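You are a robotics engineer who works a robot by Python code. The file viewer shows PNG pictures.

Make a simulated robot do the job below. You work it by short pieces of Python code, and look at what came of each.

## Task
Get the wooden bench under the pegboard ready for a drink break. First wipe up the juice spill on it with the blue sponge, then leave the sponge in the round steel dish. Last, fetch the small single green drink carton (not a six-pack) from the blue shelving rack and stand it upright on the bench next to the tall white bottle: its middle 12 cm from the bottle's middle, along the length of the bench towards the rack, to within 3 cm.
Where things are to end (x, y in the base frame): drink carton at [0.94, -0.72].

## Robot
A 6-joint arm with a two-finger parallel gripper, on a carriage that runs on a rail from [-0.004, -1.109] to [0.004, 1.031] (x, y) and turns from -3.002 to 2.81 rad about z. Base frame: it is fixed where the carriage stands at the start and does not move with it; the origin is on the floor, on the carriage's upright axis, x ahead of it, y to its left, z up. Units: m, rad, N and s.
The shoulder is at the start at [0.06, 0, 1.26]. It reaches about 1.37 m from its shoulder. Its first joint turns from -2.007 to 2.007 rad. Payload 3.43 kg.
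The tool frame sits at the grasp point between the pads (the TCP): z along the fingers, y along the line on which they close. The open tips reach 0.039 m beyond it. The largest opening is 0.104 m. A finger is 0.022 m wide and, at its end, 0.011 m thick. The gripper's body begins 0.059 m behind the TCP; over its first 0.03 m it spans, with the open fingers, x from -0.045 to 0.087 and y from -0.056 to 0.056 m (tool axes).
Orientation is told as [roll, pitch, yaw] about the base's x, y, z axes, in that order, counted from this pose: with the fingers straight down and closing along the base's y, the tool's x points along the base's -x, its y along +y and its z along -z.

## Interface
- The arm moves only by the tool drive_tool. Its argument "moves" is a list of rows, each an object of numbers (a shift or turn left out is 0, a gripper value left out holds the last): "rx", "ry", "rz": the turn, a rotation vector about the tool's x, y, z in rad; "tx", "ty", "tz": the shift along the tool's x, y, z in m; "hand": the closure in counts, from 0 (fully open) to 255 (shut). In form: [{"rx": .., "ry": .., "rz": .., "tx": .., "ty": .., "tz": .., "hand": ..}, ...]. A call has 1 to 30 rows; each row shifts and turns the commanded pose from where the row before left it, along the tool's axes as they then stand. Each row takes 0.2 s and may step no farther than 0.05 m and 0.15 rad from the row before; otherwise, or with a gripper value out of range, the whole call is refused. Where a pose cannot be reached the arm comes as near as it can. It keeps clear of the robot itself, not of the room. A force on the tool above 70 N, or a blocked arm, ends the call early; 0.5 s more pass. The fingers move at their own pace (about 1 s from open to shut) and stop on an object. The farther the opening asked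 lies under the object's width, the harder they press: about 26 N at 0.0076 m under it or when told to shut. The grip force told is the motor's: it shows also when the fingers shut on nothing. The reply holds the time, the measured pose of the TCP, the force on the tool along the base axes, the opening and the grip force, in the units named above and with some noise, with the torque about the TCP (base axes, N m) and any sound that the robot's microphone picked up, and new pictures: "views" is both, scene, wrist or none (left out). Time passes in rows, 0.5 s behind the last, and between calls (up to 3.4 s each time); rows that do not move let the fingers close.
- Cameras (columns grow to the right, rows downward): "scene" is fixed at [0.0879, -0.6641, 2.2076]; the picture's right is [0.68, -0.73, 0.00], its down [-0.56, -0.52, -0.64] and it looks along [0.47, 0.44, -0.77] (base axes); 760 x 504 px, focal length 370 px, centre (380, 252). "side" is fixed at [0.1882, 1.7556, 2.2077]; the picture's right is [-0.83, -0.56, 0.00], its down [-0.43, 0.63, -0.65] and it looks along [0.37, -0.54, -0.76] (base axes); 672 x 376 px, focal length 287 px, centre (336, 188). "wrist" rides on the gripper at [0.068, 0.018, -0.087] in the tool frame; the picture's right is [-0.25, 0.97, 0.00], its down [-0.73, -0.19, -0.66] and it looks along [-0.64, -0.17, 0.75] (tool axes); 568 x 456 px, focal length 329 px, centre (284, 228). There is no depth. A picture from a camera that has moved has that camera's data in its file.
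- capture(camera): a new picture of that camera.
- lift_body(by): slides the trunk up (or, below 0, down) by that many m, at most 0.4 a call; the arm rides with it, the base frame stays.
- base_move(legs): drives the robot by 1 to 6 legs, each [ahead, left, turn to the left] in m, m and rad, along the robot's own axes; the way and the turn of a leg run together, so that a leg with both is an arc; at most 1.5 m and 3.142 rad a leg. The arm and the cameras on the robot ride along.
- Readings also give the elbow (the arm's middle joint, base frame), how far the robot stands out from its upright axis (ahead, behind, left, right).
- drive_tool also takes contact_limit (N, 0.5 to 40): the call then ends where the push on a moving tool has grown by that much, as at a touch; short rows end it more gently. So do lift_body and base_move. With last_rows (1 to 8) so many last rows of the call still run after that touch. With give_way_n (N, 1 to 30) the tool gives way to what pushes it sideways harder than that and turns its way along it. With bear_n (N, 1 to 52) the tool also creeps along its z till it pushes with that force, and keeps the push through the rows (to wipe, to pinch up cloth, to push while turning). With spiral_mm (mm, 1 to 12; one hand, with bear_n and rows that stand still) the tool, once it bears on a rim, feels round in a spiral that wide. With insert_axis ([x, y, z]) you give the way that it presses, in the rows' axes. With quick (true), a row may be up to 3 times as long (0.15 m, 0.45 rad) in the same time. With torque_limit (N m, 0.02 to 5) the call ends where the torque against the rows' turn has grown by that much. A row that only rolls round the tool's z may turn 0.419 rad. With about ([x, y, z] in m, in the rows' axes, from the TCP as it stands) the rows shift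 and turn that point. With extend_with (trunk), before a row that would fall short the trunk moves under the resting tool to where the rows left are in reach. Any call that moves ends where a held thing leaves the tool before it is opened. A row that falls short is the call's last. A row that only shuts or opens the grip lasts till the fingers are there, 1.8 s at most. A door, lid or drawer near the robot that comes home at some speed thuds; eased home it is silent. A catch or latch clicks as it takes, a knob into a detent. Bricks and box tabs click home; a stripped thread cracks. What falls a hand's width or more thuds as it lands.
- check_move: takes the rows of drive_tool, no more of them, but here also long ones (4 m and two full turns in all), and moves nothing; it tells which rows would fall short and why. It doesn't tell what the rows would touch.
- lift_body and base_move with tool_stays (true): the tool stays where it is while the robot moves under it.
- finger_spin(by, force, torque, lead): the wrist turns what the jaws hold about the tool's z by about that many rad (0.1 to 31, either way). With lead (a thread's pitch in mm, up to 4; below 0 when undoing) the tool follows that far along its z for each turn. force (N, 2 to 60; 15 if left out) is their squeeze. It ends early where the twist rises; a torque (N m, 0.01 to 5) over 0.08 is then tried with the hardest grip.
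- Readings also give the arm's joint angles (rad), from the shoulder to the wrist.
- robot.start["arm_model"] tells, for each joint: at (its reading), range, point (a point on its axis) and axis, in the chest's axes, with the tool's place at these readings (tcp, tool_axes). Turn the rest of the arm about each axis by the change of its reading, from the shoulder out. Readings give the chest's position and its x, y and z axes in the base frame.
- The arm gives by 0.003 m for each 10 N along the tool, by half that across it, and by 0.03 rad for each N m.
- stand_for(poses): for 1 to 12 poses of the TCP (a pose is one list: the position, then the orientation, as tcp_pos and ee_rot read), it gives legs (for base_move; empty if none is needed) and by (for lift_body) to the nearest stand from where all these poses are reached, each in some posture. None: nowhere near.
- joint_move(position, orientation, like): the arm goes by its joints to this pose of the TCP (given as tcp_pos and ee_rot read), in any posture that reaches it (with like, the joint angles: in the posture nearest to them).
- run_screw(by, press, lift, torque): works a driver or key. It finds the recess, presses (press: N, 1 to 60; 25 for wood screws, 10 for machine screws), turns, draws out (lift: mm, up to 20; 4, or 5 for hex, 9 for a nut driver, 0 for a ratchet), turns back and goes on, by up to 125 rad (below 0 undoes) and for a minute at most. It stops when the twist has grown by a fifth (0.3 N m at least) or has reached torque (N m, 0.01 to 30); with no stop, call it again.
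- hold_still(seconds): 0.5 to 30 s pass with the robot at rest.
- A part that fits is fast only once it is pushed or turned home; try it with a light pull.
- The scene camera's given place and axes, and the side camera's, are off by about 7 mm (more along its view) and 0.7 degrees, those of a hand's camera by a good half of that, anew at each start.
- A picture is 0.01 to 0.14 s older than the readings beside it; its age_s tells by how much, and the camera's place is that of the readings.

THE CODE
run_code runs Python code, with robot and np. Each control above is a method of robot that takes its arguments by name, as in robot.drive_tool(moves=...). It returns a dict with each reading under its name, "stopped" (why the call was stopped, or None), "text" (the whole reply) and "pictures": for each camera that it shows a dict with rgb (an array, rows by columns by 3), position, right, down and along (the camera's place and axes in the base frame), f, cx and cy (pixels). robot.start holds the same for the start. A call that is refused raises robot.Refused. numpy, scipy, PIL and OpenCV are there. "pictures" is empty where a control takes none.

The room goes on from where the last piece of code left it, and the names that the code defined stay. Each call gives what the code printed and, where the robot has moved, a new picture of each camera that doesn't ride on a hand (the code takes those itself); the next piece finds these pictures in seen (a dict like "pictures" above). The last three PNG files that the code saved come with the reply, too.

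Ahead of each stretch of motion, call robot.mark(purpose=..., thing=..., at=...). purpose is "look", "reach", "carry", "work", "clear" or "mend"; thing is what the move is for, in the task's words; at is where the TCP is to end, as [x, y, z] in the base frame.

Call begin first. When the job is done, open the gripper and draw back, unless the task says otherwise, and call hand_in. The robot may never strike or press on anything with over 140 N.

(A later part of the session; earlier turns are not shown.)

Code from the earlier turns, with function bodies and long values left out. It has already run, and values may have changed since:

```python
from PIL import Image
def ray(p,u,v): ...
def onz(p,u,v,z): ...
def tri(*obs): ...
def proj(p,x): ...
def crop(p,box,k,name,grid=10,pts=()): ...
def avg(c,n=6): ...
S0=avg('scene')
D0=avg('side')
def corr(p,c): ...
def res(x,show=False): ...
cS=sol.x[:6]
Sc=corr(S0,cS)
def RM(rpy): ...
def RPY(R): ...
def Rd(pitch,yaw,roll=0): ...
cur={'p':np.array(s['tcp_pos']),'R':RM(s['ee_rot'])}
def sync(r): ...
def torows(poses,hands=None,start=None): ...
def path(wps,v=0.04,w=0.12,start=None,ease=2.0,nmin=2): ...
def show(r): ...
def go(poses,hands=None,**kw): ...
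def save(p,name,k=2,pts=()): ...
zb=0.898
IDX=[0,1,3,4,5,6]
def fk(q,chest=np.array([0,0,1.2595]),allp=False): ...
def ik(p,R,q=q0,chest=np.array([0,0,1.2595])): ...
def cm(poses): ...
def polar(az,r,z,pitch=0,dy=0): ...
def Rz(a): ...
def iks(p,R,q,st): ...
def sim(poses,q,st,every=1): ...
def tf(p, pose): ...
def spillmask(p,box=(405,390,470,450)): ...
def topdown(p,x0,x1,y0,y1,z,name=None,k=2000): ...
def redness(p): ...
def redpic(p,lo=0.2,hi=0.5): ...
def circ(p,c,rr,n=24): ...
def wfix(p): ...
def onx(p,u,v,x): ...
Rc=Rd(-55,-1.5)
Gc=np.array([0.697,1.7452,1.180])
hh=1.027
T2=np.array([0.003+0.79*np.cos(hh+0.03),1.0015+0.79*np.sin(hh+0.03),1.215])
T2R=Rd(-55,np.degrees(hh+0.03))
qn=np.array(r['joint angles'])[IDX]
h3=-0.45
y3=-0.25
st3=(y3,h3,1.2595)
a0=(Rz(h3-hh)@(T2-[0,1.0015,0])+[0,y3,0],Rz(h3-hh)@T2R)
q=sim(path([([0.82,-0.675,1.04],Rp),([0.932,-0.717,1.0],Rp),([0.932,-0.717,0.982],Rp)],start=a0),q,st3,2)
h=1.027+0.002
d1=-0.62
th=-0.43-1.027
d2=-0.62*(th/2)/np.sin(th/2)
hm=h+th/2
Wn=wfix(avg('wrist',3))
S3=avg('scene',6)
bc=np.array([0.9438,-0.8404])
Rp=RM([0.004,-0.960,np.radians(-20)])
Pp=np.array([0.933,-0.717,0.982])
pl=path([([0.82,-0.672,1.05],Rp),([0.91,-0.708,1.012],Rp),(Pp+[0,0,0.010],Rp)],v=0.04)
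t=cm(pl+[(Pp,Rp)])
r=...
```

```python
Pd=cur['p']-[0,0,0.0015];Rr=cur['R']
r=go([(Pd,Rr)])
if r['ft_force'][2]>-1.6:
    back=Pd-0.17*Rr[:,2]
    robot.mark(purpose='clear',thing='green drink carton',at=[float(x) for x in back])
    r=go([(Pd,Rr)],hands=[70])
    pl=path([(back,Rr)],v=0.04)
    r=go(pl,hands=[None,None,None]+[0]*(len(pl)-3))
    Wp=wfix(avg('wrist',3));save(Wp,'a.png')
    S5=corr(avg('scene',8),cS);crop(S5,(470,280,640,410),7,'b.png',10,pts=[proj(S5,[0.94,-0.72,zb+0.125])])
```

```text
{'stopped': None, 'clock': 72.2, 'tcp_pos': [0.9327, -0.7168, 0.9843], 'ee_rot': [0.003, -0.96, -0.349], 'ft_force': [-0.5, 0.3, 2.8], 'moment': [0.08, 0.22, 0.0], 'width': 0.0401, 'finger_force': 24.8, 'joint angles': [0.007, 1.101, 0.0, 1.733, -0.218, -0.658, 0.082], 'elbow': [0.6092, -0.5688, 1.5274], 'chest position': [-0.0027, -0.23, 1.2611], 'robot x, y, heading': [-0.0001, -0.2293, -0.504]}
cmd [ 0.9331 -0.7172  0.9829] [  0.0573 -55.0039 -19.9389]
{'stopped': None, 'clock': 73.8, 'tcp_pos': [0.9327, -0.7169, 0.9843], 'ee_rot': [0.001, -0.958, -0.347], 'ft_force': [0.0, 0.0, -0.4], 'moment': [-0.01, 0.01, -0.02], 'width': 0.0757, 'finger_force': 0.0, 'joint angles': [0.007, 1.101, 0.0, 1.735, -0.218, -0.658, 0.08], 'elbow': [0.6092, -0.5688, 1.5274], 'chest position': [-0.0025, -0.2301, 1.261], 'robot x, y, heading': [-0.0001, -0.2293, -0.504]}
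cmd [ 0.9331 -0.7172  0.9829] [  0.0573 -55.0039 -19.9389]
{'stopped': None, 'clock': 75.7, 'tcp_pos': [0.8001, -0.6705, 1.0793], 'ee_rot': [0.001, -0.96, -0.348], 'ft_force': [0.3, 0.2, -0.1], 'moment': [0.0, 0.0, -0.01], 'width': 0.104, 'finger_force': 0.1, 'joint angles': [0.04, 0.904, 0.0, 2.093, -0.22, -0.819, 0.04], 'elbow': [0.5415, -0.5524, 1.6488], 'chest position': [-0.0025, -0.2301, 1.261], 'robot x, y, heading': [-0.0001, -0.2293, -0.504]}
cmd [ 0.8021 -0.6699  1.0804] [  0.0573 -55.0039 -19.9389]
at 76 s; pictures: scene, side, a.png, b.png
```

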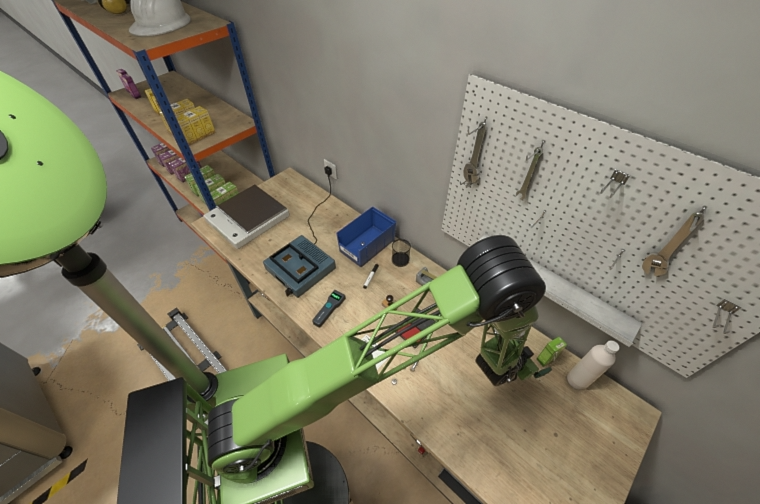

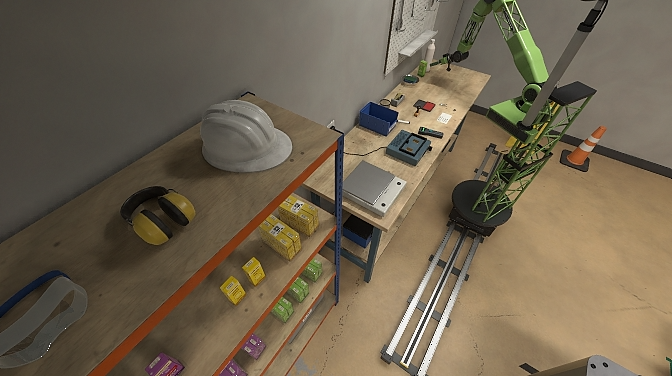

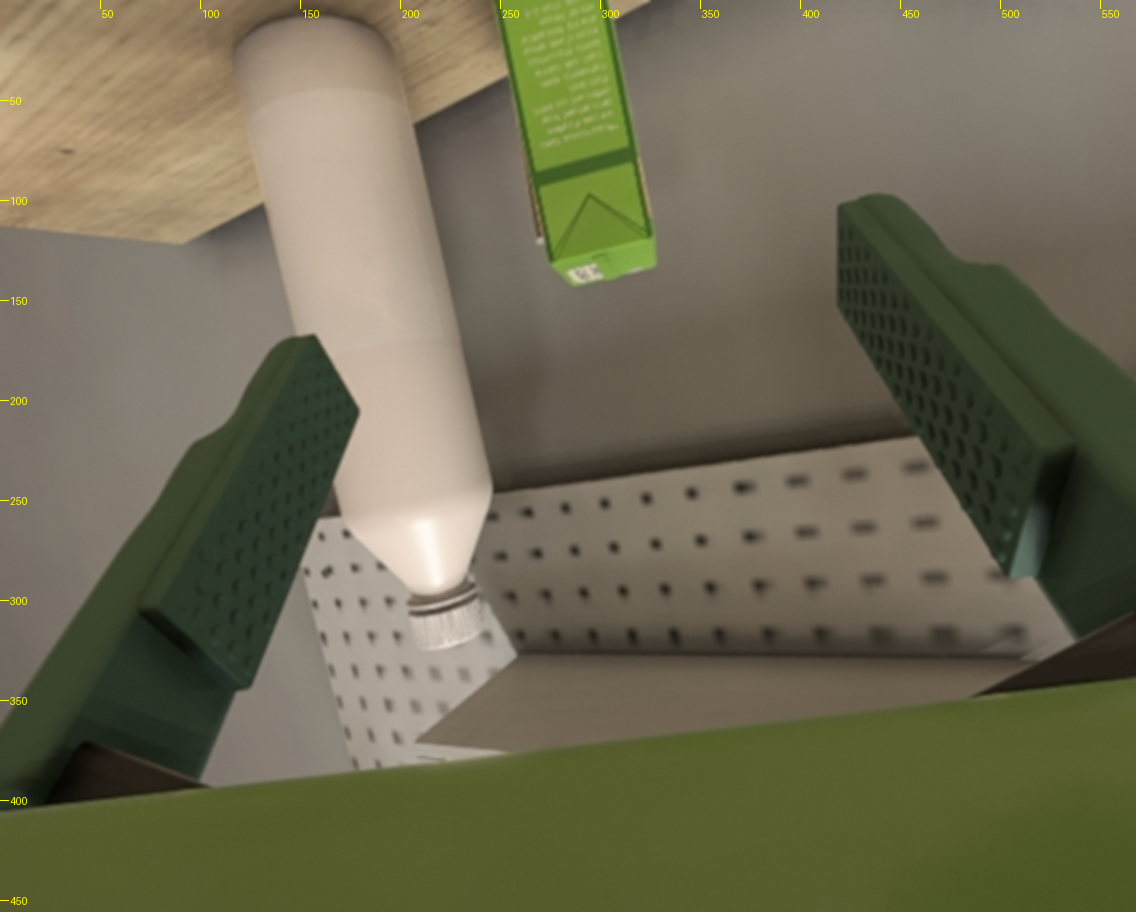

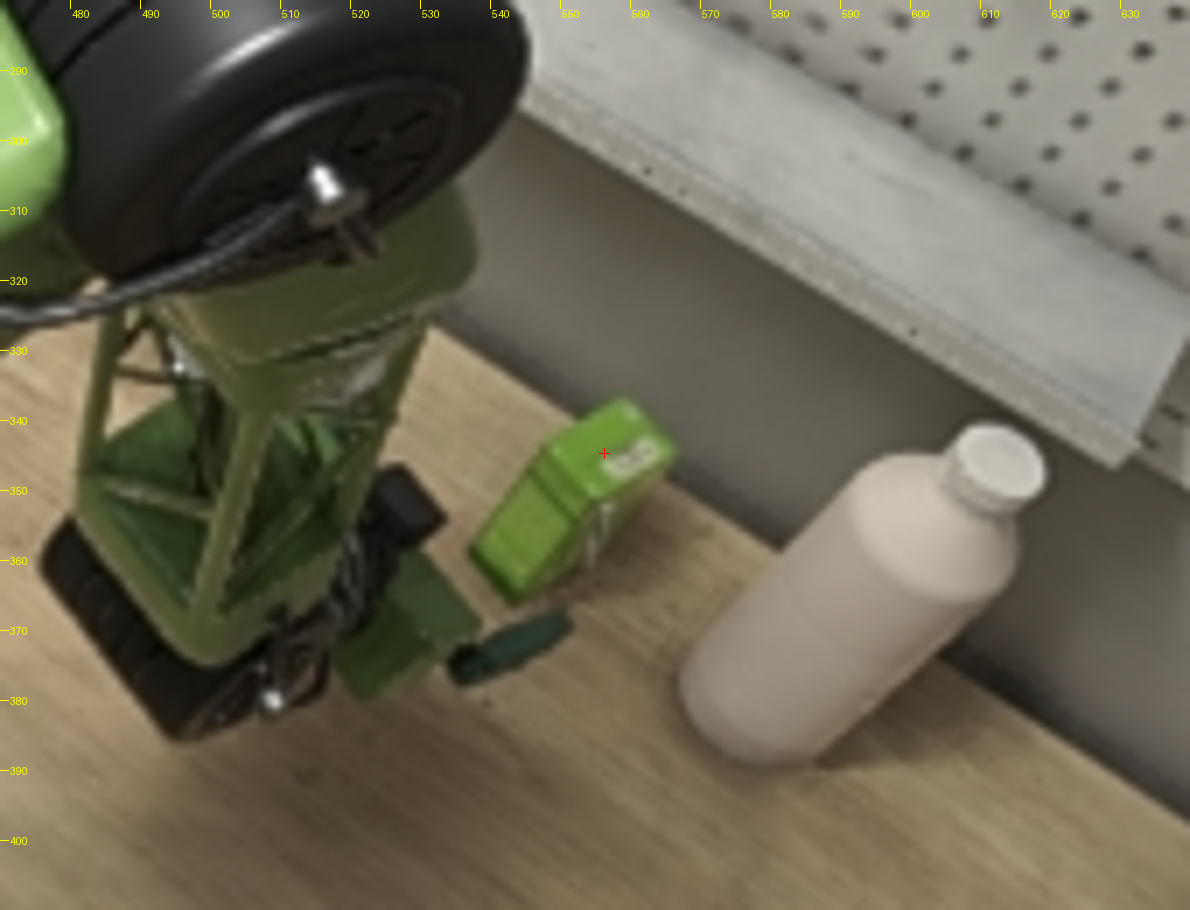

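```python
ct=onz(S5,557.3,343.8,zb+0.126);bt=onz(S5,612.5,346,1.1725);print(ct,bt,ct[:2]-bt[:2])
D5=avg('side',8)
def dif(a,b,name):
    d=np.abs(a['rgb'].astype(float)-b['rgb']).max(2);im=(b['rgb']*0.6).astype(np.uint8);im[d>35]=[255,0,0]
    Image.fromarray(im).resize((im.shape[1]*2,im.shape[0]*2)).save(name)
dif(S0,S5,'a.png');dif(D0,D5,'b.png');crop(D5,(380,30,500,140),8,'c.png')
```

```text
[ 0.9447 -0.7209  1.024 ] [ 0.9438 -0.8404  1.1725] [0.0009 0.1195]
at 76 s; pictures: a.png, b.png, c.png
```

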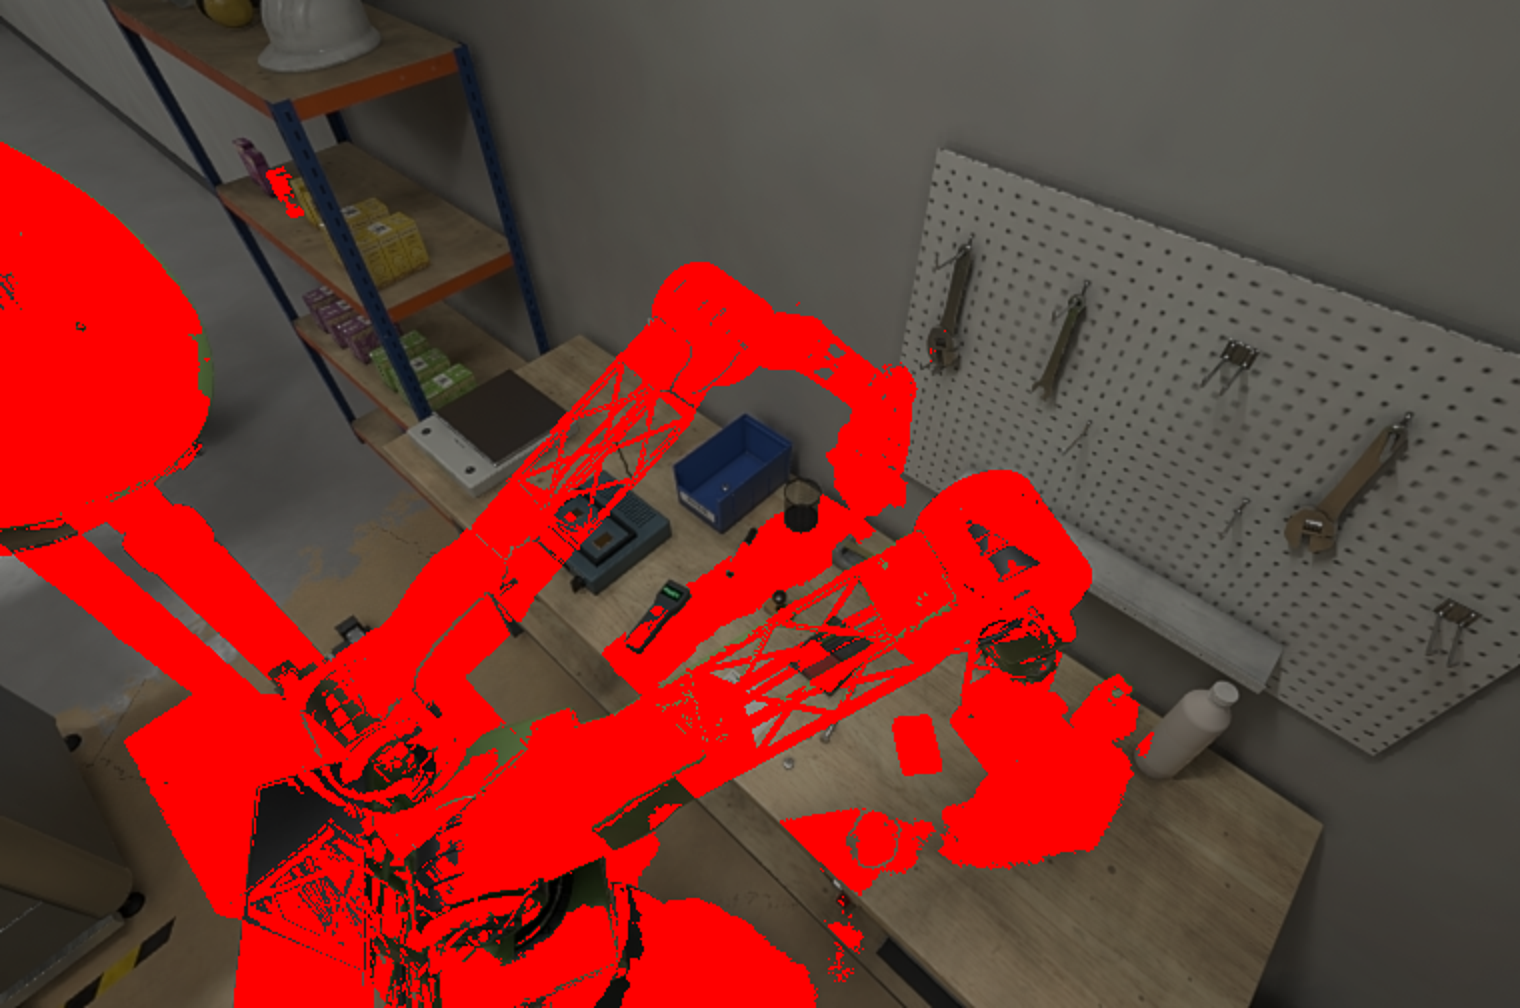

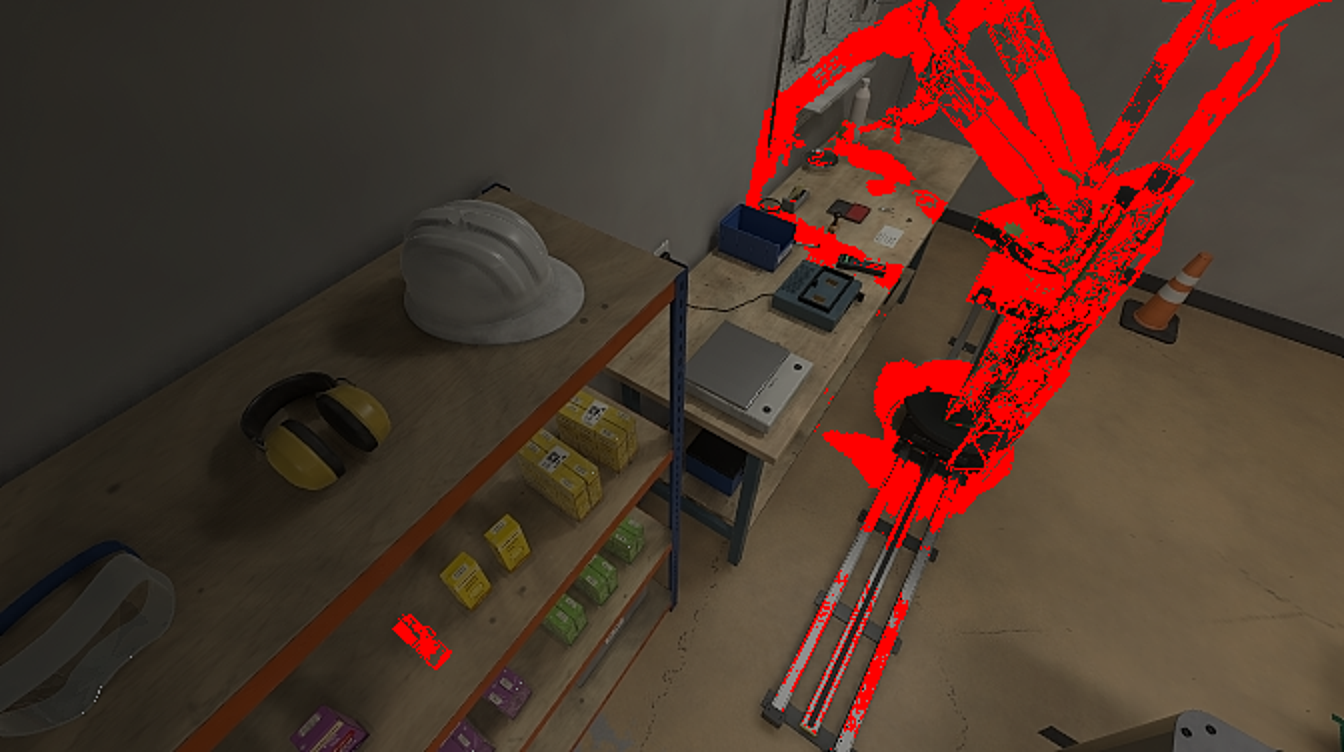

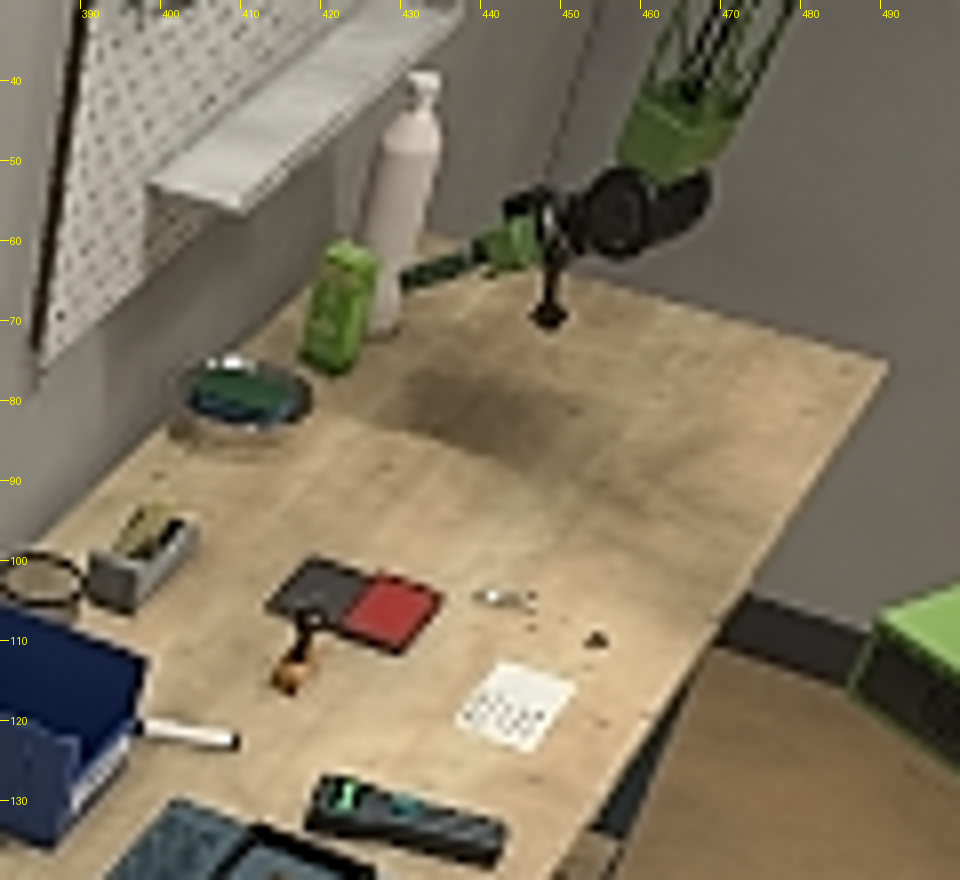

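Request:
hand_in()

```text
Handed in.
```

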